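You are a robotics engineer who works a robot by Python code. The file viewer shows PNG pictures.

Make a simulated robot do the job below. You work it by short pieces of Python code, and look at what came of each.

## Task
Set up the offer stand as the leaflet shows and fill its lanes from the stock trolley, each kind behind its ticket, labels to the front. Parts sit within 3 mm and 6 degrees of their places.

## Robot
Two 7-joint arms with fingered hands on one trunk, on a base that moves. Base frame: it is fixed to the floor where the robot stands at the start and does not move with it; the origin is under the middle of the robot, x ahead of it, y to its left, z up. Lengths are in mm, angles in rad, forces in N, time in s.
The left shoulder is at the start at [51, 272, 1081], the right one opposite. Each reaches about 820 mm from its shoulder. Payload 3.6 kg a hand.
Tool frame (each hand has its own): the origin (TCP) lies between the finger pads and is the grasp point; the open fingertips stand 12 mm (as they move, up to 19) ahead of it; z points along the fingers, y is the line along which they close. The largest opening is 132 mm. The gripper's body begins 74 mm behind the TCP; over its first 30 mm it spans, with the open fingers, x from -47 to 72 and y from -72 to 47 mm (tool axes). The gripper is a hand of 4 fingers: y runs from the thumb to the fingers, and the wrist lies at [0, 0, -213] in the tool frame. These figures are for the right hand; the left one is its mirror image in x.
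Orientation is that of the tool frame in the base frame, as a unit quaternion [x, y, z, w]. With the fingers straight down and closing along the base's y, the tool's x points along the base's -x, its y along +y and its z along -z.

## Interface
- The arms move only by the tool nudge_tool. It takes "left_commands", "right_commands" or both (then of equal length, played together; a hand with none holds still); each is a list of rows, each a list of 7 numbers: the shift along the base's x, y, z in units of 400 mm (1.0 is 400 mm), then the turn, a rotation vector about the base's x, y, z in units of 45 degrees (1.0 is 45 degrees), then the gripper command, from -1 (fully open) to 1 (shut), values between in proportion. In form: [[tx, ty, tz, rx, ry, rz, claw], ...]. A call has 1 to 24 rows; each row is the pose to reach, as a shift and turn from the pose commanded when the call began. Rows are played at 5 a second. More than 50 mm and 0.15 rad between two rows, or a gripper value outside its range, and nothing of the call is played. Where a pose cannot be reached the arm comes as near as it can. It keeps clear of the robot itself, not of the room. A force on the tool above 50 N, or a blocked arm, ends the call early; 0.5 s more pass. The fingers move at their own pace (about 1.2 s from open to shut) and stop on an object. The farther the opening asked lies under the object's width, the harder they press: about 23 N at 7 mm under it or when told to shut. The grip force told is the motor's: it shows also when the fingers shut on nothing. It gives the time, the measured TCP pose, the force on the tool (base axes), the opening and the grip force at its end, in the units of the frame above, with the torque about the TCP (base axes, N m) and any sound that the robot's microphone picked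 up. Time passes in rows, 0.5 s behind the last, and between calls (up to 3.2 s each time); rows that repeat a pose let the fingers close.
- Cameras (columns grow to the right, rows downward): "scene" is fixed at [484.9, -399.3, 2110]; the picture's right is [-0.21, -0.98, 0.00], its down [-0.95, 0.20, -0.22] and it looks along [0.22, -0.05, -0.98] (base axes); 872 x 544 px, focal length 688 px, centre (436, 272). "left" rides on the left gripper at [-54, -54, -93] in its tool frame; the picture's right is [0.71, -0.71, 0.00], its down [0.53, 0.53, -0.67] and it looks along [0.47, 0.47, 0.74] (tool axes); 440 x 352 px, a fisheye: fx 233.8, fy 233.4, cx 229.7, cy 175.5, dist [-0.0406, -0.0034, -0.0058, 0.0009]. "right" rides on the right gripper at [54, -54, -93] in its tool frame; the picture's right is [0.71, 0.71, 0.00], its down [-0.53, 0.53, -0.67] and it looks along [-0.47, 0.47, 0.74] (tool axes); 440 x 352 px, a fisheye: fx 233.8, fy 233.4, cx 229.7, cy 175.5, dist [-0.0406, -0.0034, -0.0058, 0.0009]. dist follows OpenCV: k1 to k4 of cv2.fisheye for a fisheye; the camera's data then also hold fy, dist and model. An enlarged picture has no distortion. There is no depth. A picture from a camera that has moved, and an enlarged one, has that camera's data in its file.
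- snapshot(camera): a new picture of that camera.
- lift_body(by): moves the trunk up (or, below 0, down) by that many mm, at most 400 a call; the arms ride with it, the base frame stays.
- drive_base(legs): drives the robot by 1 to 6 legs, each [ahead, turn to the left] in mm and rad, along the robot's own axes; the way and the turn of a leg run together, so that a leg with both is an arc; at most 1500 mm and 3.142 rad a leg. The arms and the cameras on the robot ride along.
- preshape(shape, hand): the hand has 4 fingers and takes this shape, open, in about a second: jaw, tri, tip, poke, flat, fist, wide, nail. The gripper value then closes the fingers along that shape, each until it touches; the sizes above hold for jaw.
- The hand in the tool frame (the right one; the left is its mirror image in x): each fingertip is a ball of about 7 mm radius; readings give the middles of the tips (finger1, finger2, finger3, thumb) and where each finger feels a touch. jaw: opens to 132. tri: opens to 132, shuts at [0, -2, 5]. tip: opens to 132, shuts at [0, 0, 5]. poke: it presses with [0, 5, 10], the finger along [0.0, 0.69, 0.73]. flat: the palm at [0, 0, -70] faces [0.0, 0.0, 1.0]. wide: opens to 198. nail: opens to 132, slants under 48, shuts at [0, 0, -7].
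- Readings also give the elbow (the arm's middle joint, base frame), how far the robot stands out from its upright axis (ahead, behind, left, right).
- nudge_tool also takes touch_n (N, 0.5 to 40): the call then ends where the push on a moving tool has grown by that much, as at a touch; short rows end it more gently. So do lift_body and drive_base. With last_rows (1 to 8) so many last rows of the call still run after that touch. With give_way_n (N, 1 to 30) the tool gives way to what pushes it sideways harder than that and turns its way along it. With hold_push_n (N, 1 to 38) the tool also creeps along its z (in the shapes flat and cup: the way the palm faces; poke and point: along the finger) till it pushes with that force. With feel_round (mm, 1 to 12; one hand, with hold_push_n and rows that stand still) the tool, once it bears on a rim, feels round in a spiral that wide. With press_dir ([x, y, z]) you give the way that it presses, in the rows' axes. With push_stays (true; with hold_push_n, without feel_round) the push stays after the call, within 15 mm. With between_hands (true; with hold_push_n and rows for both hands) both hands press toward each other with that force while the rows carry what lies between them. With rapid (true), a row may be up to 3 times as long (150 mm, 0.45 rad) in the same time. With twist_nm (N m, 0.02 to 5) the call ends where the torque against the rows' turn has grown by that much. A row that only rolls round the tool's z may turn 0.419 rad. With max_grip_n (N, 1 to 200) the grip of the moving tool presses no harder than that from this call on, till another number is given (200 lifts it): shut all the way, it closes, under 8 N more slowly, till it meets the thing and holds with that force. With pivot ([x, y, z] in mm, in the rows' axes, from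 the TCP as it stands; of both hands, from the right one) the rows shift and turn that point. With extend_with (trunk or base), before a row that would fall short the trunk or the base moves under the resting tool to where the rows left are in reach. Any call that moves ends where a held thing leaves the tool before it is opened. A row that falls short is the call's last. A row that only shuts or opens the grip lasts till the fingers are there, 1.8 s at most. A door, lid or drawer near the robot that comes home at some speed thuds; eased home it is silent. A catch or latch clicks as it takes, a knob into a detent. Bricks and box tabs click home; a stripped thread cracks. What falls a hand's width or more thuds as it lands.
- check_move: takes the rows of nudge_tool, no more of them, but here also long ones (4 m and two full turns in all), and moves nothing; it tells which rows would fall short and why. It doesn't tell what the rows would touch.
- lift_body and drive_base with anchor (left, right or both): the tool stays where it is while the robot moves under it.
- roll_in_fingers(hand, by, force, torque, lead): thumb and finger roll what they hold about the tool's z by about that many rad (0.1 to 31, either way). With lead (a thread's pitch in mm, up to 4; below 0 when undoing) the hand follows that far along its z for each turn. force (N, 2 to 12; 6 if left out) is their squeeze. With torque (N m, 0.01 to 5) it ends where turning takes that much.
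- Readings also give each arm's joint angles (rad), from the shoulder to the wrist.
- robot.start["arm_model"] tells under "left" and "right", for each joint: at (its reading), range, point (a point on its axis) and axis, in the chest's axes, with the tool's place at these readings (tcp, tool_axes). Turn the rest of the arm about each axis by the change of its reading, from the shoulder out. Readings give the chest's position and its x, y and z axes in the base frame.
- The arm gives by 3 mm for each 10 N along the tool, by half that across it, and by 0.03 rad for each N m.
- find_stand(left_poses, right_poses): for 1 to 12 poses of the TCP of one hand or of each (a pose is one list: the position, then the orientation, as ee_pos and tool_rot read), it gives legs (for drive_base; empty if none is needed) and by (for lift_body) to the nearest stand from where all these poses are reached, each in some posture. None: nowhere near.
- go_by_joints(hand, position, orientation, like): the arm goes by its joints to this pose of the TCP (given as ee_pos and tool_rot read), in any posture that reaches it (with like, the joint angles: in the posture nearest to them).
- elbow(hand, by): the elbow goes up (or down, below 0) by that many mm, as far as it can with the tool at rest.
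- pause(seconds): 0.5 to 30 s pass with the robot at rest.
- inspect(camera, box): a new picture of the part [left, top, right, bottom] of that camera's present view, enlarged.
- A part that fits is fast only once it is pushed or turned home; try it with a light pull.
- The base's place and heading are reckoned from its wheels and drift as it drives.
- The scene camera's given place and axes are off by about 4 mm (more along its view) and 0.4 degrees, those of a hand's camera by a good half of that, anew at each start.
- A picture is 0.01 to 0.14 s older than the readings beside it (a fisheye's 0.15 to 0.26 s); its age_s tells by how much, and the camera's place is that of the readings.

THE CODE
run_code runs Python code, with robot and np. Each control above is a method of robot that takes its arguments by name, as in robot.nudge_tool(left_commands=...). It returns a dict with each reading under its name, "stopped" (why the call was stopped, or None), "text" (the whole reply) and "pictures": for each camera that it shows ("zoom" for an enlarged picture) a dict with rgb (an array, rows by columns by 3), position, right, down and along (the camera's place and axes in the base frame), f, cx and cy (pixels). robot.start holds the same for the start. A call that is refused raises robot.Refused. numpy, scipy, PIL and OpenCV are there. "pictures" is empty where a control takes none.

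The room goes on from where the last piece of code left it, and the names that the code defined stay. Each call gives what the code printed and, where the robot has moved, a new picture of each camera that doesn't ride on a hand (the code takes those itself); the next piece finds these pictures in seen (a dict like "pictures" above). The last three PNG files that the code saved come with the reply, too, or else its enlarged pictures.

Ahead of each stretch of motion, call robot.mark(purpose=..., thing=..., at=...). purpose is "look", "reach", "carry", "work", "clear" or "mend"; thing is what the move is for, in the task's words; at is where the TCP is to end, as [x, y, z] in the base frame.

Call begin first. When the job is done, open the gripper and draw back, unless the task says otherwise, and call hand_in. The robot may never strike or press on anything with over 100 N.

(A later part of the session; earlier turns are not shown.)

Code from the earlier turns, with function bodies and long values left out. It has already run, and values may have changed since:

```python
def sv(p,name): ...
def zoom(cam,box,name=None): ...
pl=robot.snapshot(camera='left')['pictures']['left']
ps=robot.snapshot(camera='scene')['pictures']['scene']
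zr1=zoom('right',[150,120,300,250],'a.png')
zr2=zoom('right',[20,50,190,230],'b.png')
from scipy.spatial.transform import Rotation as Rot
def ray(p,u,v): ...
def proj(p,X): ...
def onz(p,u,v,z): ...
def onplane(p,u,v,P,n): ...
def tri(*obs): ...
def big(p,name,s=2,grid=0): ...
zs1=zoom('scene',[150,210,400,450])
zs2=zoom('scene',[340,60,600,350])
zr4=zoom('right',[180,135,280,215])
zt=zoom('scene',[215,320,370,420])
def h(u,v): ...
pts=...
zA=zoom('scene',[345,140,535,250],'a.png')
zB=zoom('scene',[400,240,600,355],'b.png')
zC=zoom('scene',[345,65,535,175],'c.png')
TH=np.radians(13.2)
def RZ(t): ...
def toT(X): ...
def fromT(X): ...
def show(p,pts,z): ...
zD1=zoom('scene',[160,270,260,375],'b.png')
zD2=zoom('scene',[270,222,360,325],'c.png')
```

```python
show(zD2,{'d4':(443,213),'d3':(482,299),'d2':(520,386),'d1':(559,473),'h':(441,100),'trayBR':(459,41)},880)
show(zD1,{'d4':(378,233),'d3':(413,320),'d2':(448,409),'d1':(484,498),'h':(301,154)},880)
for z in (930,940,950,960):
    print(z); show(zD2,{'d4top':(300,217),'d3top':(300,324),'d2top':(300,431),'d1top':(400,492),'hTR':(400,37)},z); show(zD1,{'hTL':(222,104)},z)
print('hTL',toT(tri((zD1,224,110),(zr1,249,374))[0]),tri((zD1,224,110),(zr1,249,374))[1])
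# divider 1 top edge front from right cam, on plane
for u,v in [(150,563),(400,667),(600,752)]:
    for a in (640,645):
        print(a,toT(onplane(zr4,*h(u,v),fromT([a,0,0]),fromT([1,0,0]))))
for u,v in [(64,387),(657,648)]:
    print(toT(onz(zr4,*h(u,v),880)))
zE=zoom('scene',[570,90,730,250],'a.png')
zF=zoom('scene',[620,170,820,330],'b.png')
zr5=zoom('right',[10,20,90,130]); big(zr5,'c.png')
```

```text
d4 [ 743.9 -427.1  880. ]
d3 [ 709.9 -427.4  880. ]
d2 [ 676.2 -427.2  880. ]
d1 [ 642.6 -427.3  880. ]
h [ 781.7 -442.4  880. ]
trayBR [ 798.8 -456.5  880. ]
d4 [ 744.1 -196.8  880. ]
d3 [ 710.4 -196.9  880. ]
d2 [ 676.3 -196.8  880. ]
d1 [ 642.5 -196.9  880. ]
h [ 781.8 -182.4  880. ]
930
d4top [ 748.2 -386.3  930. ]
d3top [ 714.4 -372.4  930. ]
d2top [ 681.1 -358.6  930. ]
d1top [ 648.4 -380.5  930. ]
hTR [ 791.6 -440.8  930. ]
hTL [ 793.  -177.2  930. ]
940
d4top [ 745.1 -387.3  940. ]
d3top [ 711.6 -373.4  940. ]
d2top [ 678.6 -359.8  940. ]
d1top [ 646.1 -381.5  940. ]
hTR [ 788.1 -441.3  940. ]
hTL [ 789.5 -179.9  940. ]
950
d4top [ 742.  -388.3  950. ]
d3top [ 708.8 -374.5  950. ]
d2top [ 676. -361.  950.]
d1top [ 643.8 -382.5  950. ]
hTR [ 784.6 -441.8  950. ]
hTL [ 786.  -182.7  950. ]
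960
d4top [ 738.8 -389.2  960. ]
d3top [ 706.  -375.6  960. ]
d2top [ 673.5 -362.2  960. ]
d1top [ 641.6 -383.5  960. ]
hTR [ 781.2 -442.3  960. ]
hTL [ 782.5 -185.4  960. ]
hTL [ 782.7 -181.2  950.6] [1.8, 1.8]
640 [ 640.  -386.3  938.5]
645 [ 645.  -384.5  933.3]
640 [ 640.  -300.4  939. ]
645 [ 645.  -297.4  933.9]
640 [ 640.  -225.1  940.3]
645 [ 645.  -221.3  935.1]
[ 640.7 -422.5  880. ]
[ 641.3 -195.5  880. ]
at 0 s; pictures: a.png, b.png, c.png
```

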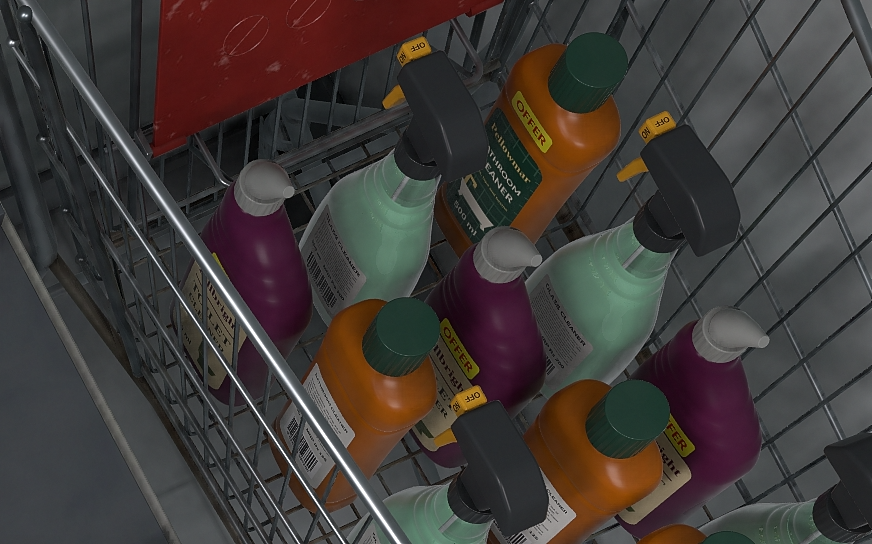

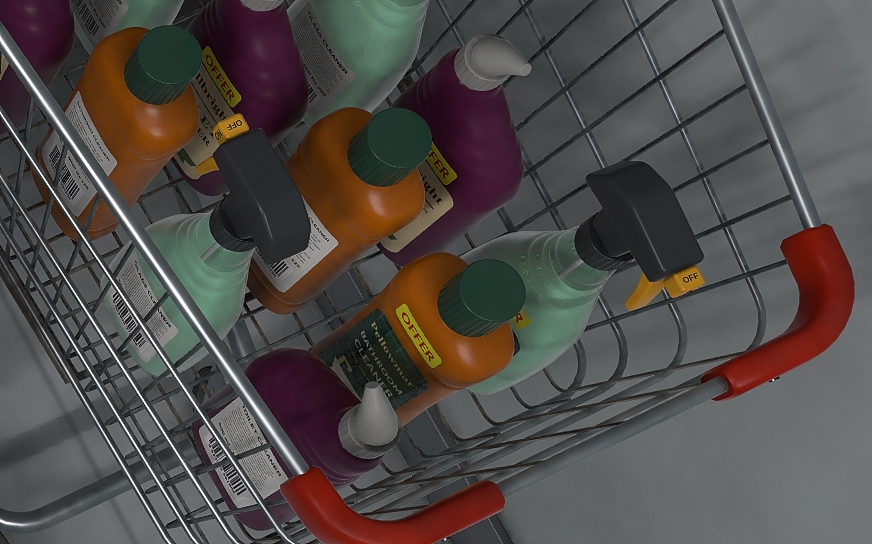

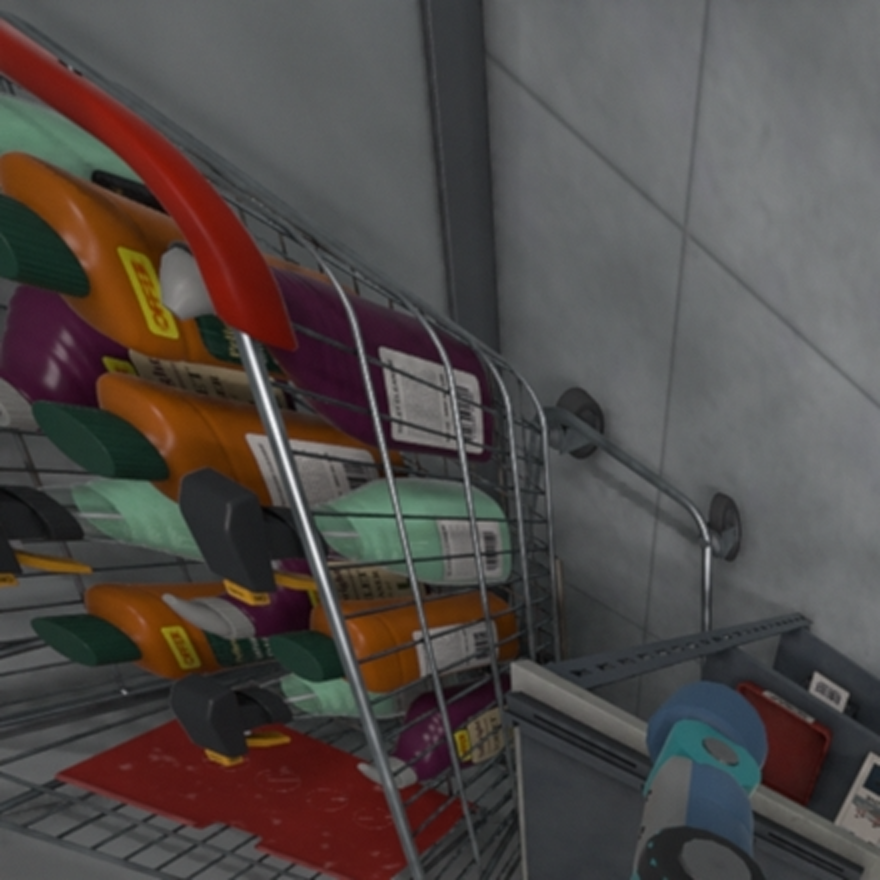

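```python
def tt(name,*obs):
    X,e=tri(*obs); print(name,'T',toT(X),'base',X,e); return X
tt('O4',(zE,597,60),(zr5,*h(68,638)))
tt('O2',(zF,398,139),(zr5,*h(78,437)))
tt('O3',(zE,411,325),(zr5,*h(300,652)))
tt('P4tip',(zE,291,191),(zr5,*h(361,765)))
tt('P3tip',(zE,538,260),(zr5,*h(166,598)))
tt('G2nozzle',(zF,233,127),(zr5,*h(243,596)))
tt('G4nozzle',(zE,415,50),(zr5,*h(222,758)))
tt('red corner L end',(zF,298,480),(zr5,*h(258,335)))
zG=zoom('scene',[480,0,620,140])
tt('rim back left',(zC,789,47),(zr2,*h(340,621)))
tt('handle end',(ps,489,21),(zr2,*h(303,718)))
tt('flap BL',(zE,153,155),(zr2,*h(362,416)))
tt('flap TL',(ps,569,80),(zr2,*h(243,511)))
tt('P1 label',(zF,248,483),(zr5,*h(467,411)))
tt('G2 barcode',(zF,127,322),(zr5,*h(491,548)))
tt('O3 barcode',(zF,69,182),(zr5,*h(483,640)))
for z in (950,1000,1020):
    print(z); show(ps,{'rimBR':(739,3),'rimFR':(832,240),'cornerFR':(836,262),'f1':(806,283),'f2':(738,317),'cornerFL':(698,328),'l':(682,314)},z)
```

```text
O4 T [  735.1 -1256.4   806.7] base [ 1002.6 -1055.3   806.7] [2.3, 2.3]
O2 T [  531.5 -1159.7   818.9] base [  782.3 -1007.7   818.9] [2.3, 2.3]
O3 T [  635.  -1073.4   805.2] base [ 863.4 -900.   805.2] [2.2, 2.2]
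P4tip T [  739.3 -1048.2   806.5] base [ 959.2 -851.7  806.5] [3.0, 3.0]
P3tip T [  638.  -1156.7   812.6] base [ 885.3 -980.5  812.6] [3.2, 3.2]
G2nozzle T [  575.5 -1062.4   847.4] base [ 802.9 -902.9  847.4] [4.5, 4.5]
G4nozzle T [  779.3 -1143.9   835.8] base [1019.9 -935.7  835.8] [3.9, 3.9]
red corner L end T [ 383.6 -993.   856.8] base [ 600.2 -879.1  856.8] [3.5, 3.5]
rim back left T [ 922.1 -917.1  908.2] base [1107.1 -682.3  908.2] [7.5, 7.5]
handle end T [ 997.2 -896.5  983.6] base [1175.6 -645.1  983.6] [0.0, 0.0]
flap BL T [  828.5 -1024.7   698.8] base [1040.6 -808.5  698.8] [2.9, 2.9]
flap TL T [  887.1 -1032.4   842.4] base [1099.4 -802.6  842.4] [1.3, 1.3]
P1 label T [  401.1 -1050.1   623.8] base [ 630.3 -930.8  623.8] [10.7, 10.7]
G2 barcode T [  521.8 -1040.3   612.4] base [ 745.6 -893.7  612.4] [2.4, 2.4]
O3 barcode T [  619.5 -1041.1   636.7] base [ 840.8 -872.2  636.7] [4.0, 4.0]
950
rimBR [  848.1 -1354.    950. ]
rimFR [  376.9 -1261.7   950. ]
cornerFR [  340.3 -1246.6   950. ]
f1 [  330.7 -1179.7   950. ]
f2 [  329.4 -1043.4   950. ]
cornerFL [ 342.  -972.3  950. ]
l [ 374.5 -959.7  950. ]
1000
rimBR [  828.  -1317.2  1000. ]
rimFR [  377.1 -1228.8  1000. ]
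cornerFR [  342.1 -1214.4  1000. ]
f1 [  332.8 -1150.4  1000. ]
f2 [  331.6 -1020.   1000. ]
cornerFL [ 343.7 -951.9 1000. ]
l [ 374.8 -939.9 1000. ]
1020
rimBR [  819.9 -1302.5  1020. ]
rimFR [  377.1 -1215.7  1020. ]
cornerFR [  342.8 -1201.5  1020. ]
f1 [  333.7 -1138.7  1020. ]
f2 [  332.5 -1010.6  1020. ]
cornerFL [ 344.4 -943.8 1020. ]
l [ 374.9 -931.9 1020. ]
at 0 s; pictures: 033_zoom.png
```

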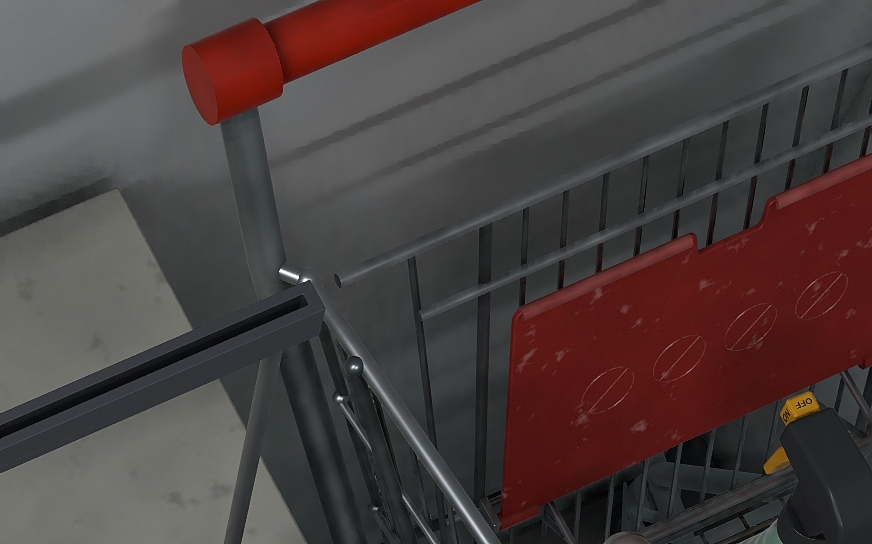

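```python
zb1=zoom('left',[220,0,440,220]); big(zb1,'a.png')
zb2=zoom('right',[260,0,440,140]); big(zb2,'b.png')
zh=zoom('scene',[380,410,560,544],'c.png')
```

```text
at 0 s; pictures: a.png, b.png, c.png
```

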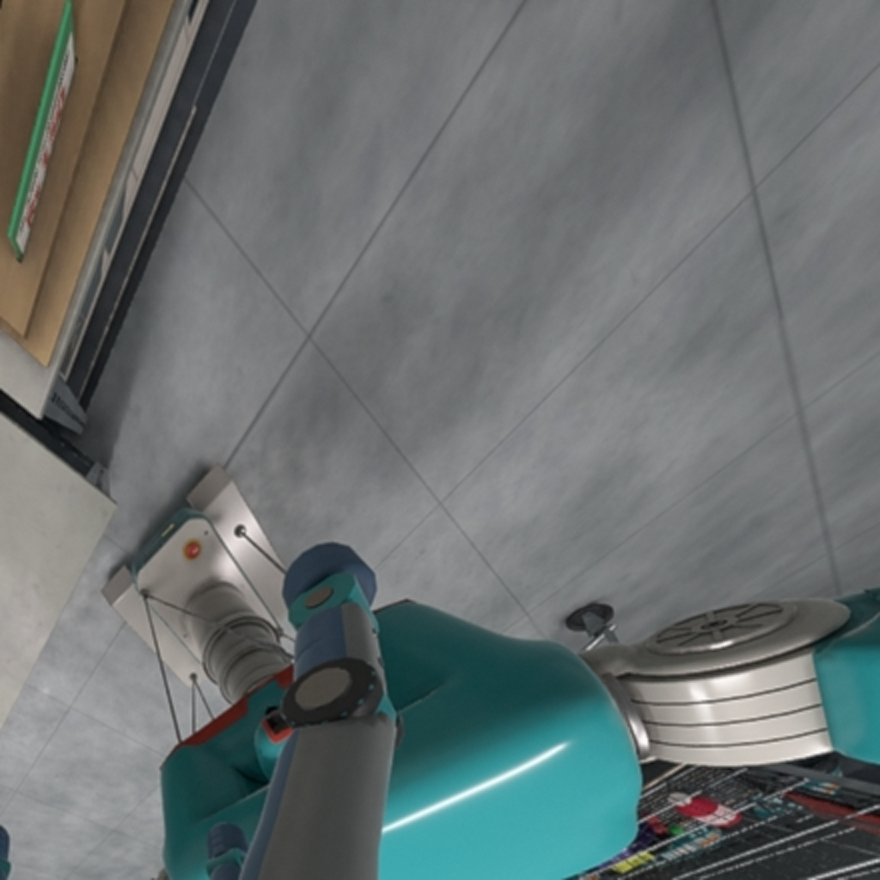

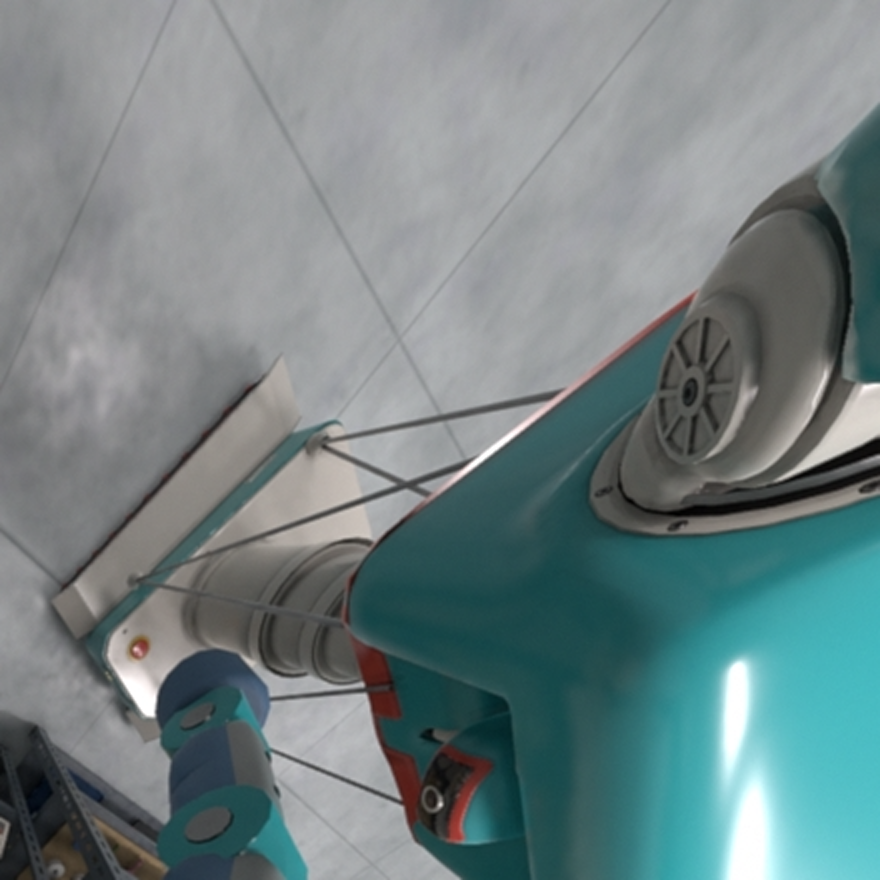

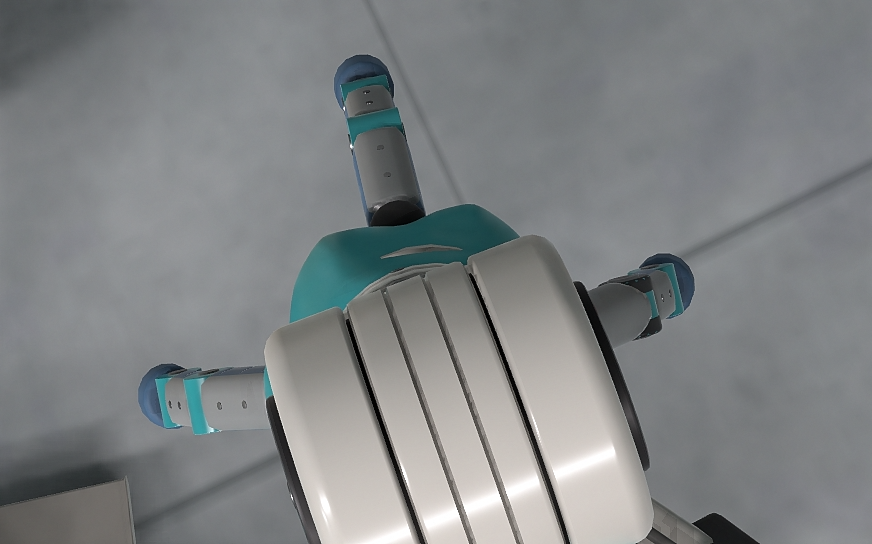

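```python
X=tt('base FR',(zb1,*h(222,465)),(zb2,*h(53,603)),(zh,127,478))
tt('base FL',(zb1,*h(103,597)),(zb2,*h(147,741)))
print(onz(zb2,*h(281,355),X[2]), onz(zb2,*h(281,355),200))
tt('estop',(zb1,*h(193,549)),(zb2,*h(139,648)))
tt('wheel1',(zB,810,410),(zr5,*h(725,527)))
print('wheel2',toT(onz(zr5,*h(578,423),50)))
tt('table leg FR foot',(zB,513,445),(zr5,*h(808,622)))
for z in (0,850): show(ps,{'lt corner':(225,502),'leg':(229,500),'leg2':(310,470),'wall1':(735,335),'wall2':(862,540),'tbl BL':(143,288),'lt1':(0,247),'lt2':(160,540)},z)
print('left table corner'); tt('c',(ps,224,503),(pl,235,28))
zI=zoom('scene',[140,380,400,544],'a.png')
zJ=zoom('scene',[520,240,872,544],'b.png')
zK=zoom('right',[0,0,200,110]); big(zK,'c.png')
```

```text
base FR T [ 187.2 -272.4  101.3] base [ 244.4 -222.4  101.3] [5.8, 4.3, 8.2]
base FL T [280.2 169.3  76.7] base [234.1 228.8  76.7] [5.4, 5.4]
[-240.1 -221.   101.3] [-193.3 -240.4  200. ]
estop T [158.1 -90.  238.2] base [174.5 -51.5 238.2] [2.0, 2.0]
wheel1 T [  457.8 -1036.4    12.9] base [ 682.3 -904.5   12.9] [6.0, 6.0]
wheel2 [  455.  -1271.8    50. ]
table leg FR foot T [ 520.8 -838.    22.5] base [ 698.4 -697.    22.5] [1.6, 1.6]
lt corner [453.6 147.5   0. ]
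leg [453.8 134.9   0. ]
leg2 [ 430.9 -112.2    0. ]
wall1 [  242.8 -1451.7     0. ]
wall2 [ -427.  -1478.7     0. ]
tbl BL [1158.1  147.2    0. ]
lt1 [1476.3  512.2    0. ]
lt2 [435.8 355.4   0. ]
lt corner [ 424.3 -113.1  850. ]
leg [ 424.4 -120.7  850. ]
leg2 [ 410.7 -268.2  850. ]
wall1 [  298.5 -1068.1   850. ]
wall2 [ -101.5 -1084.2   850. ]
tbl BL [ 845.  -113.3  850. ]
lt1 [1035.   104.6  850. ]
lt2 [413.7  11.  850. ]
left table corner
c T [ 422.  -107.7  841.9] base [435.5  -8.5 841.9] [1.9, 1.9]
at 0 s; pictures: a.png, b.png, c.png
```

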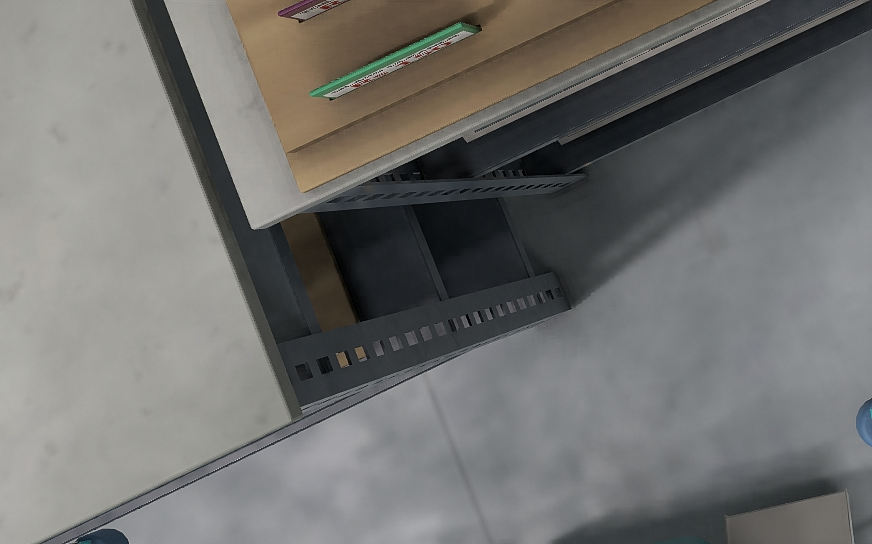

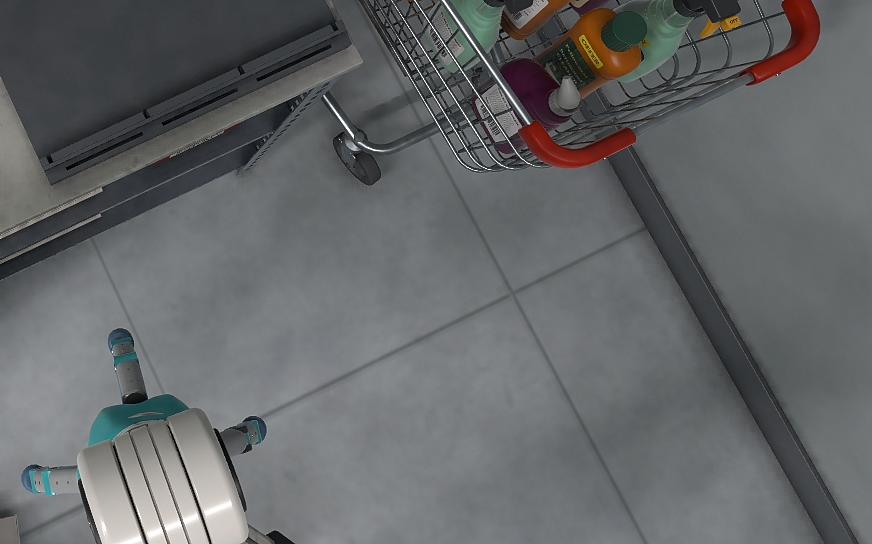

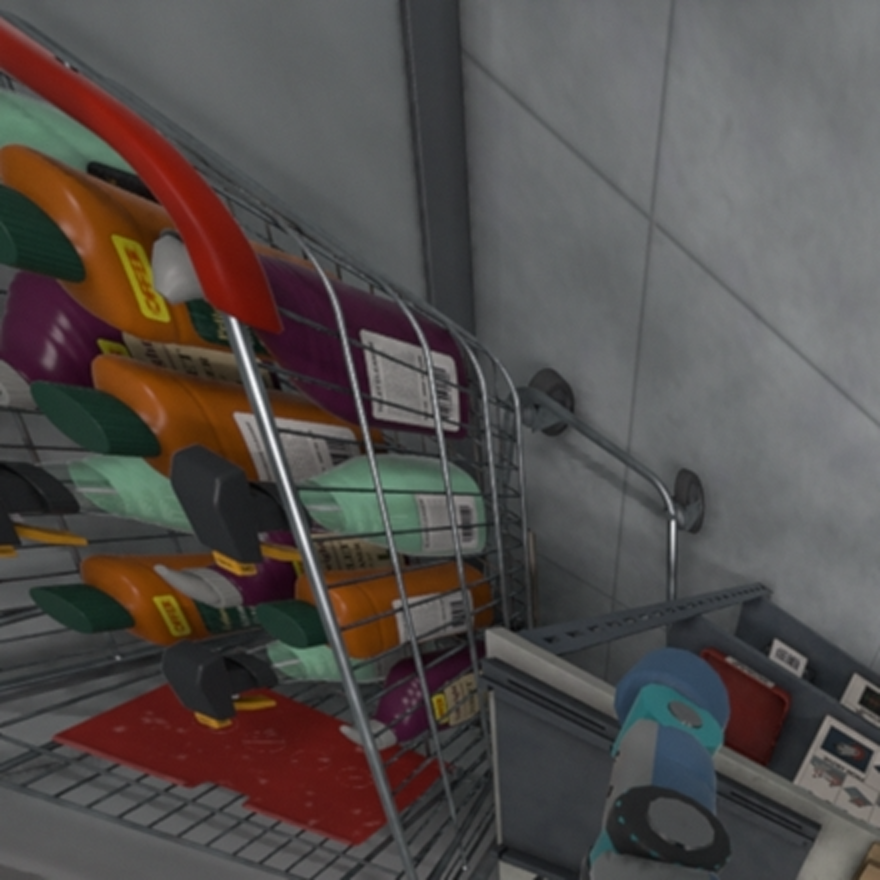

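```python
from scipy.optimize import least_squares
AM=robot.start['arm_model']
def rotm(ax,t):
    ax=np.array(ax,float); ax/=np.linalg.norm(ax)
    K=np.array([[0,-ax[2],ax[1]],[ax[2],0,-ax[0]],[-ax[1],ax[0],0]])
    return np.eye(3)+np.sin(t)*K+(1-np.cos(t))*K@K
def fk(hand,q,full=False):
    m=AM[hand]; R=np.eye(3); t=np.zeros(3); P=[];A=[]
    for i in range(7):
        p=np.array(m['point'][i]); P.append(R@p+t); A.append(R@np.array(m['axis'][i]))
        Ri=rotm(m['axis'][i],q[i]-m['at'][i]); t=R@(p-Ri@p)+t; R=R@Ri
    x=R@np.array(m['tcp'])+t; Rt=R@np.array(m['tool_axes']).T
    return (x,Rt,np.array(P),np.array(A)) if full else (x,Rt)
def ik(hand,x,R,q0,n=80):
    rg=np.array(AM[hand]['range']); q=np.array(q0,float)
    for it in range(n):
        xx,RR,P,A=fk(hand,q,True)
        e=np.r_[(x-xx)/300,Rot.from_matrix(R@RR.T).as_rotvec()]
        if np.linalg.norm(e)<1e-3: break
        J=np.vstack([np.cross(A,xx-P).T/300,A.T])
        w=np.ones(7)
        for k in range(3):
            Jw=J*w; dq=w*(Jw.T@np.linalg.solve(Jw@Jw.T+0.002*np.eye(6),e))
            bad=((q+dq<rg[:,0])&(q<=rg[:,0]+1e-6))|((q+dq>rg[:,1])&(q>=rg[:,1]-1e-6))
            if not bad.any(): break
            w[bad]=0
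        dq*=min(1,0.3/np.abs(dq).max())
        q=np.clip(q+dq,rg[:,0],rg[:,1])
    return q,np.linalg.norm(e[:3])*300,np.linalg.norm(e[3:])
CH0=np.array(robot.start['chest position']); CA0=np.array(robot.start['chest axes']).T
for hd in ('left','right'):
    x,R=fk(hd,robot.start[hd+'_joint angles']); print(CA0@x+CH0, robot.start[hd+'_ee_pos'])
print('wheel thing',toT(onz(zb1,*h(590,620),0)))
for u,v in [(650,790),(760,765),(860,760),(580,875)]: print(toT(onz(zb1,*h(u,v),0)))
zb3=zoom('left',[330,200,440,352]); big(zb3,'a.png')
zb4=zoom('right',[320,200,440,352]); big(zb4,'b.png')
tt('chest cam',(zb1,*h(272,722)),(zb2,*h(432,800)))
tt('chest bottom R',(zb1,*h(381,605)),(zb2,*h(347,620)))
```

```text
[ 418.3   23.6 1234.5] [418.4, 22.6, 1232.4]
[ 406.7 -411.9 1262.9] [407.3, -412.3, 1261.6]
wheel thing [-1258.   -661.6     0. ]
[-2624.2  -501.7     0. ]
[-2842.7  -837.5     0. ]
[-3201.6 -1097.      0. ]
[-3325.9    -3.4     0. ]
chest cam T [144.1 -31.2 947.6] base [147.4   2.5 947.6] [1.0, 1.0]
chest bottom R T [  88.4 -193.   858.8] base [ 130.1 -167.7  858.8] [2.5, 2.5]
at 0 s; pictures: a.png, b.png
```

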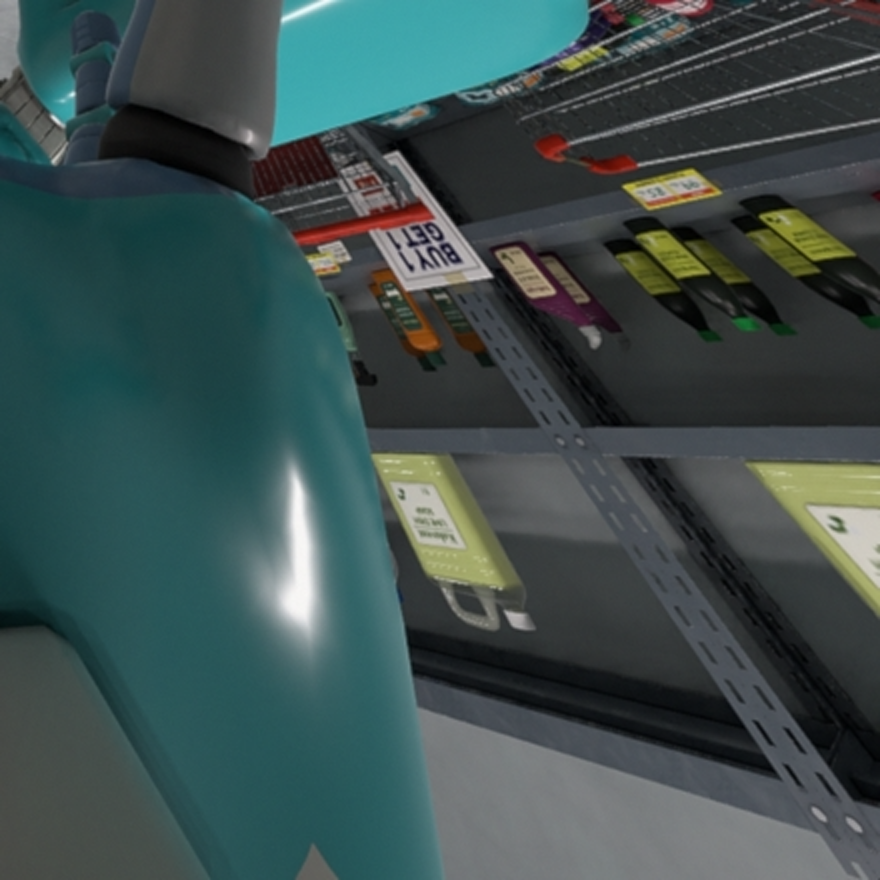

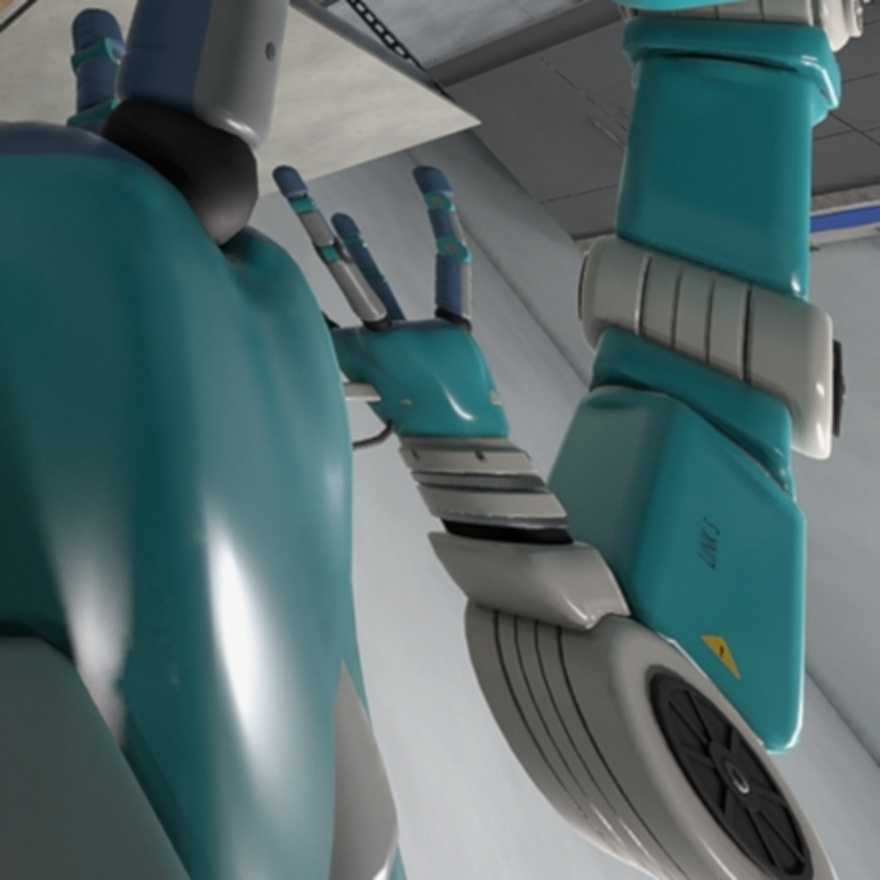

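```python
RD=np.array([[-1,0,0],[0,1,0],[0,0,-1.]])
def ori(yaw,tilt=0,tdir=180):
    # yaw in deg about z from the standard down pose; tilt: wrist leans toward azimuth tdir (T frame)
    ax=[-np.sin(np.radians(tdir)),np.cos(np.radians(tdir)),0]
    return rotm(ax,np.radians(tilt))@RZ(np.radians(yaw))@RD
rng=np.random.default_rng(0)
def reach(hand,stand,lift,X,R,tries=4):
    a0,l0,hd=stand; Rr=RZ(np.radians(hd))
    x=CA0.T@(Rr.T@(np.array(X,float)-[a0,l0,0])-CH0-[0,0,lift]); Rc=CA0.T@Rr.T@R
    best=None; rg=np.array(AM[hand]['range'])
    for t in range(tries):
        q0=np.array(AM[hand]['at'])+(rng.normal(size=7)*0.6 if t else 0); q0=np.clip(q0,rg[:,0],rg[:,1])
        q,e,er=ik(hand,x,Rc,q0)
        if best is None or e+300*er<best[1]+300*best[2]: best=(q,e,er)
        if e<1 and er<0.005: break
    return best
LP={'d1':([645,-312,935],ori(-90)),'d4':([746,-312,935],ori(-90)),'d4up':([746,-312,1020],ori(-90)),'hdr':([784,-312,945],ori(-90)),
's1':([668,-536,925],ori(-180)),'s4':([668,-860,925],ori(-180)),'s4up':([668,-860,1000],ori(-180)),'hs':([800,-700,1215],ori(-90)),'hsup':([800,-700,1245],ori(-90)),
'tk1':([557,-241,912],ori(-90)),'ts3':([542,-806,900],ori(-90,25))}
RP={'O4':([735,-1256,795],ori(45)),'O4up':([735,-1256,1080],ori(45)),'O4t':([735,-1256,795],ori(45,18,90)),'P4':([755,-1060,780],ori(45)),'P1':([410,-1070,800],ori(45)),'G1':([430,-1256,820],ori(45)),
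'L1b':([750,-590,1060],ori(45,18)),'L1b2':([697,-590,1060],ori(45)),'L1b2up':([697,-590,1160],ori(45)),'L3b':([750,-785,1060],ori(45,18)),'L3f':([590,-785,1060],ori(45))}
for stand in [(230,-690,0),(230,-720,0),(235,-660,0)]:
  for lift in (0,100,200,300):
    o=[]
    for hand,PP in (('left',LP),('right',RP)):
        for k,(X,R) in PP.items():
            q,e,er=reach(hand,stand,lift,X,R)
            if e>1 or er>0.005: o.append(f'{k}:{e:.0f}/{er:.2f}')
    print(stand,lift,o)
```

```text
(230, -690, 0) 0 ['hs:69/0.09', 'hsup:77/0.12', 'P1:45/0.11', 'L1b2up:23/0.02']
(230, -690, 0) 100 ['hs:31/0.03', 'hsup:41/0.05', 'P1:16/0.03']
(230, -690, 0) 200 ['hs:3/0.01', 'hsup:11/0.01']
(230, -690, 0) 300 ['s4:20/0.04', 's4up:3/0.01', 'O4:39/0.02', 'O4t:18/0.01']
(230, -720, 0) 0 ['hs:52/0.10', 'hsup:70/0.12', 'P1:57/0.13', 'L1b2:4/0.01', 'L1b2up:41/0.05']
(230, -720, 0) 100 ['hs:22/0.02', 'hsup:34/0.04', 'P1:26/0.05', 'L1b2up:4/0.01']
(230, -720, 0) 200 []
(230, -720, 0) 300 ['s4:4/0.01', 'O4:24/0.02', 'O4t:3/0.00']
(235, -660, 0) 0 ['s4:4/0.01', 's4up:18/0.02', 'hs:71/0.12', 'hsup:89/0.11', 'P1:32/0.08', 'L1b2up:5/0.01']
(235, -660, 0) 100 ['s4:3/0.01', 's4up:3/0.01', 'hs:40/0.04', 'hsup:51/0.06', 'P1:6/0.01']
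(235, -660, 0) 200 ['s4:14/0.03', 's4up:5/0.01', 'hs:13/0.01', 'hsup:19/0.02']
(235, -660, 0) 300 ['s4:35/0.07', 's4up:18/0.04', 'O4:47/0.03', 'O4t:27/0.02']
at 0 s; pictures: none, as the robot has not moved
```

```python
S=dict(robot.start)
def pose(hand,s=None):
    s=s or S
    return np.array(s[hand+'_ee_pos'],float),Rot.from_quat(s[hand+'_tool_rot']).as_matrix()
def row(p0,R0,p,R,g):
    return list((np.array(p)-p0)/400)+list(Rot.from_matrix(R@R0.T).as_rotvec()/(np.pi/4))+[g]
def virt(hand,seq,stand,lift):
    p0,R0=pose(hand); rows=[]
    for X,R in seq:
        Rr=RZ(np.radians(stand[2])); x=Rr.T@(np.array(X,float)-[stand[0],stand[1],0])-[0,0,lift]
        rows.append(row(p0,R0,x,Rr.T@R,-1))
    return robot.check_move(**{hand+'_commands':rows})['text']
st=(232,-715,0)
print(virt('left',[([650,-400,1200],ori(-45))]+[LP[k] for k in ('d4up','d4','d4up')]+[([668,-536,1020],ori(-180)),LP['s1'],([668,-536,1020],ori(-180)),LP['s4up'],LP['s4']],st,170))
print(virt('left',[([650,-400,1200],ori(-45))]+[LP[k] for k in ('d4up','d4','d4up')]+[([668,-536,1020],ori(0)),([668,-860,1020],ori(0)),([668,-860,925],ori(0))],st,170))
print(virt('left',[([650,-400,1200],ori(-45)),LP['hdr'],([700,-450,1240],ori(-90)),LP['hsup'],LP['hs']],st,250))
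print(virt('right',[([600,-1100,1150],ori(0)),RP['O4up'],RP['O4'],RP['O4up'],([600,-900,1160],ori(45)),RP['L1b2up'],RP['L1b2']],st,170))
print(virt('right',[([600,-1100,1150],ori(0)),([430,-1070,1150],ori(45)),RP['P1']],st,170))
```

```text
left hand would fall short: row 5, 6, 7, 8, 9 (row 5: joint 7 at its end (1 is at the shoulder); short by 119.0 mm and 0.785 rad; the last pose is in reach with the trunk moved by -250.0 mm; with extend_with the robot looks for a place from which the rows are in reach)
left fingertips at the last pose, as now bent (base frame): [[362.0, -145.0, 752.0], [435.0, -218.0, 752.0], [508.0, -145.0, 752.0], [435.0, -72.0, 752.0]]
left hand would fall short: row 6, 7 (row 6: the arm would meet the robot's body; short by 28.0 mm and 0.0 rad; the last pose is in reach with the trunk moved by -250.0 mm; with extend_with the robot looks for a place from which the rows are in reach)
left fingertips at the last pose, as now bent (base frame): [[508.0, -145.0, 752.0], [435.0, -72.0, 752.0], [362.0, -145.0, 752.0], [435.0, -218.0, 752.0]]
every row is in reach
left fingertips at the last pose, as now bent (base frame): [[567.0, -58.0, 962.0], [640.0, 15.0, 962.0], [567.0, 88.0, 962.0], [494.0, 15.0, 962.0]]
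right hand would fall short: row 6, 7 (row 6: the arm would meet the other arm; short by 222.0 mm and 0.0 rad; no clear posture reaches the last pose from here; it does with the base 100.0 mm ahead and 0.0 to the left; it does with the tool turned by [0.262, 0.0, 0.0] rad about the base axes; with extend_with the robot looks for a place from which the rows are in reach)
right fingertips at the last pose, as now bent (base frame): [[413.0, 74.0, 886.0], [413.0, 176.0, 886.0], [515.0, 176.0, 886.0], [516.0, 73.0, 886.0]]
right hand would fall short: row 2, 3 (row 2: joint 4 at its end (1 is at the shoulder); short by 44.0 mm and 0.209 rad; another posture of the arm reaches the last pose; with extend_with the robot looks for a place from which the rows are in reach)
right fingertips at the last pose, as now bent (base frame): [[126.0, -406.0, 626.0], [126.0, -304.0, 626.0], [228.0, -304.0, 626.0], [229.0, -407.0, 626.0]]
at 0 s; pictures: scene
```

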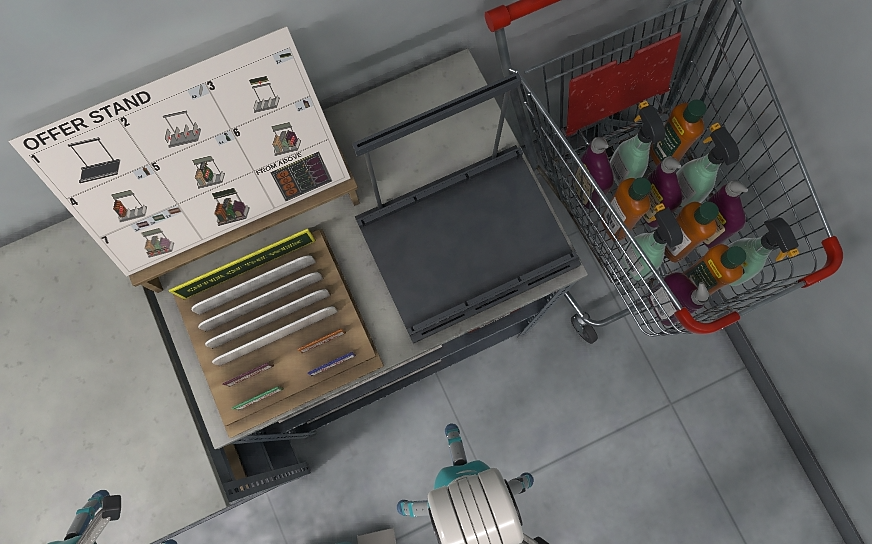

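```python
def ok(t): return 'OK' if t.startswith('every') else t.split('\n')[0].split('fall short: ')[1][:110]
for st in [(232,-715,0),(240,-750,0),(240,-690,0)]:
  for lift in (0,60,120):
    print(st,lift,'s4',ok(virt('left',[([650,-400,1100],ori(-45)),([668,-536,1000],ori(0)),([668,-860,1000],ori(0)),([668,-860,925],ori(0))],st,lift)))
  for lift in (100,170,240):
    m=lambda l: 2*st[1]-l
    print(st,lift,'lane1(mirror)',ok(virt('left',[([650,-400,1200],ori(-45)),([644,m(-590),1160],ori(0)),([697,m(-590),1160],ori(0)),([697,m(-590),1060],ori(0)),([750,m(-590),1060],ori(0,18))],st,lift)))
```

```text
(232, -715, 0) 0 s4 row 3, 4 (row 3: the arm would meet the robot's body; short by 47.0 mm and 0.0 rad; no clear posture reaches t
(232, -715, 0) 60 s4 row 3, 4 (row 3: the arm would meet the robot's body; short by 41.0 mm and 0.0 rad; no clear posture reaches t
(232, -715, 0) 120 s4 row 3, 4 (row 3: the arm would meet the robot's body; short by 32.0 mm and 0.0 rad; the last pose is in reach 
(232, -715, 0) 100 lane1(mirror) row 2, 3, 4, 5 (row 2: the arm would meet the robot's body; short by 22.0 mm and 0.035 rad; no clear posture r
(232, -715, 0) 170 lane1(mirror) row 2, 3, 4, 5 (row 2: the arm would meet the robot's body; short by 18.0 mm and 0.035 rad; the last pose is i
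(232, -715, 0) 240 lane1(mirror) row 2, 3, 4, 5 (row 2: the arm would meet the robot's body; short by 11.0 mm and 0.017 rad; the last pose is i
(240, -750, 0) 0 s4 row 3 (row 3: the arm would meet the robot's body; short by 10.0 mm and 0.0 rad; another posture of the arm re
(240, -750, 0) 60 s4 OK
(240, -750, 0) 120 s4 OK
(240, -750, 0) 100 lane1(mirror) row 2, 3, 4, 5 (row 2: the arm would meet the robot's body; short by 52.0 mm and 0.087 rad; no clear posture r
(240, -750, 0) 170 lane1(mirror) row 2, 3, 4, 5 (row 2: the arm would meet the robot's body; short by 52.0 mm and 0.087 rad; no clear posture r
(240, -750, 0) 240 lane1(mirror) row 2, 3, 4, 5 (row 2: the arm would meet the robot's body; short by 46.0 mm and 0.07 rad; no clear posture re
(240, -690, 0) 0 s4 row 3, 4 (row 3: the arm would meet the robot's body; short by 70.0 mm and 0.0 rad; no clear posture reaches t
(240, -690, 0) 60 s4 row 3, 4 (row 3: the arm would meet the robot's body; short by 64.0 mm and 0.0 rad; no clear posture reaches t
(240, -690, 0) 120 s4 row 3, 4 (row 3: the arm would meet the robot's body; short by 55.0 mm and 0.0 rad; no clear posture reaches t
(240, -690, 0) 100 lane1(mirror) row 3, 4, 5 (row 3: the arm would meet the robot's body; short by 35.0 mm and 0.0 rad; another posture of the 
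(240, -690, 0) 170 lane1(mirror) row 3 (row 3: the arm would meet the robot's body; short by 26.0 mm and 0.0 rad; another posture of the arm re
(240, -690, 0) 240 lane1(mirror) OK
at 0 s; pictures: scene
```

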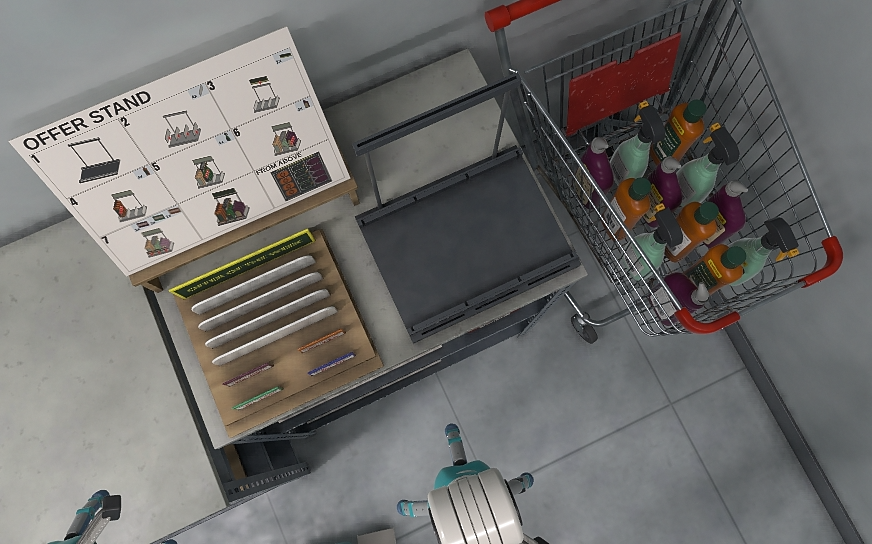

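```python
def okk(t): return 'OK' if t.startswith('every') else t.split('\n')[0].split('fall short: ')[1].split('rad')[0][:100]
def mir(seq,st):
    # mirror right-arm poses into left-arm poses about the robot's mid-plane (hand yaw kept harmless)
    out=[];Rr=RZ(np.radians(st[2]));M=Rr@np.diag([1,-1,1])@Rr.T;c=np.array([st[0],st[1],0])
    for X,R in seq: out.append((c+M@(np.array(X,float)-c),M@R@np.diag([1,-1,1])))
    return out
for st in [(215,-715,-7),(215,-700,-8),(210,-680,-10)]:
  for lift in (80,150):
    print(st,lift,'s4',okk(virt('left',[([650,-400,1100],ori(-45)),([746,-312,1020],ori(-90)),([746,-312,935],ori(-90)),([746,-312,1020],ori(-90)),([668,-536,1010],ori(0)),([668,-860,1010],ori(0)),([668,-860,925],ori(0))],st,lift)))
  for lift in (220,280):
    print(st,lift,'hdr',okk(virt('left',[([650,-400,1200],ori(-45)),LP['hdr'],([700,-450,1240],ori(-90)),LP['hsup'],LP['hs']],st,lift)))
for st in [(215,-715,7),(215,-700,6),(210,-680,3),(215,-700,0)]:
  for lift in (150,220):
    print(st,lift,'lane1',okk(virt('left',[([650,-400,1200],ori(-45))]+mir([([590,-800,1160],ori(0)),([590,-590,1160],ori(0)),([590,-590,1060],ori(0)),([697,-590,1160],ori(0)),([697,-590,1060],ori(0)),([750,-590,1060],ori(0,18))],st),st,lift)))
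    print(st,lift,'far',okk(virt('right',[([600,-1100,1150],ori(0)),([735,-1256,1080],ori(45,15,135)),([735,-1256,795],ori(45,15,135))],st,lift)),okk(virt('right',[([600,-1100,1150],ori(0)),([735,-1160,1080],ori(45)),([735,-1160,820],ori(45)),([635,-1256,820],ori(45))],st,lift)))
```

```text
(215, -715, -7) 80 s4 OK
(215, -715, -7) 150 s4 OK
(215, -715, -7) 220 hdr OK
(215, -715, -7) 280 hdr OK
(215, -700, -8) 80 s4 OK
(215, -700, -8) 150 s4 OK
(215, -700, -8) 220 hdr OK
(215, -700, -8) 280 hdr OK
(210, -680, -10) 80 s4 row 6 (row 6: the arm would meet the robot's body; short by 9.0 mm and 0.0 
(210, -680, -10) 150 s4 OK
(210, -680, -10) 220 hdr OK
(210, -680, -10) 280 hdr OK
(215, -715, 7) 150 lane1 OK
(215, -715, 7) 150 far OK OK
(215, -715, 7) 220 lane1 OK
(215, -715, 7) 220 far OK OK
(215, -700, 6) 150 lane1 OK
(215, -700, 6) 150 far OK OK
(215, -700, 6) 220 lane1 OK
(215, -700, 6) 220 far OK OK
(210, -680, 3) 150 lane1 OK
(210, -680, 3) 150 far OK OK
(210, -680, 3) 220 lane1 OK
(210, -680, 3) 220 far OK OK
(215, -700, 0) 150 lane1 row 5, 6, 7 (row 5: the arm would meet the robot's body; short by 85.0 mm and 0.0 
(215, -700, 0) 150 far OK OK
(215, -700, 0) 220 lane1 row 5, 6 (row 5: the arm would meet the robot's body; short by 49.0 mm and 0.0 
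(215, -700, 0) 220 far OK OK
at 0 s; pictures: scene
```

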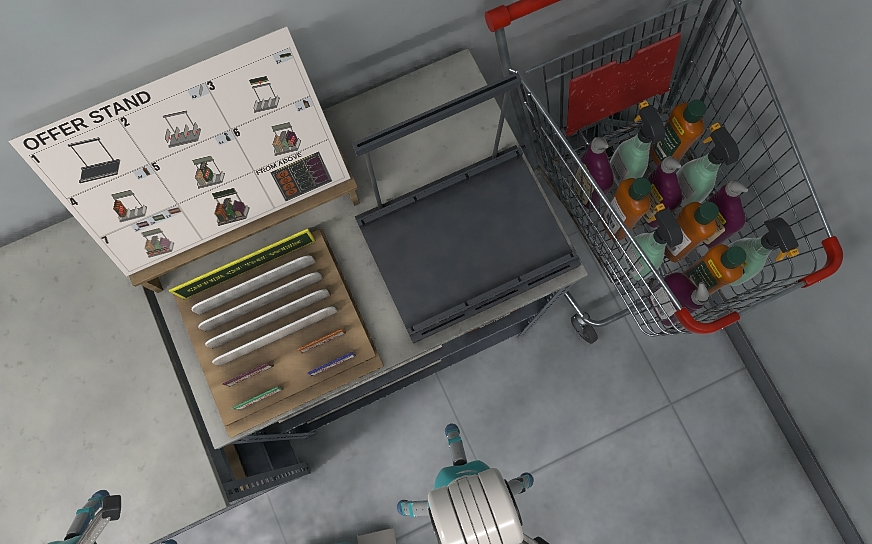

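```python
Z0={}
for nm,box in {'t1':[570,90,715,180],'t2':[640,90,785,180],'t3':[580,160,725,250],'t4':[660,160,805,250],'t5':[620,220,765,310],'t6':[690,205,835,295],'plan':[262,145,342,205]}.items():
    Z0[nm]=zoom('scene',box)
sv(Z0['plan'],'a.png')
zr6=zoom('right',[160,215,260,285]); big(zr6,'b.png')
zL=zoom('scene',[110,160,370,310],'c.png')
# fingertips of right hand in the scene picture
p,R=pose('right'); tips=np.array(S['right_fingertips'])@R.T+p
print(tips); print(proj(zh,tips))
```

```text
[[ 335.3 -411.4 1256.2]
 [ 406.4 -340.7 1256.4]
 [ 478.4 -412.6 1256.6]
 [ 407.4 -484.9 1256.1]]
[[447.9 589.5]
 [157.  388.4]
 [346.3  87.1]
 [638.4 277.6]]
at 0 s; pictures: a.png, b.png, c.png
```

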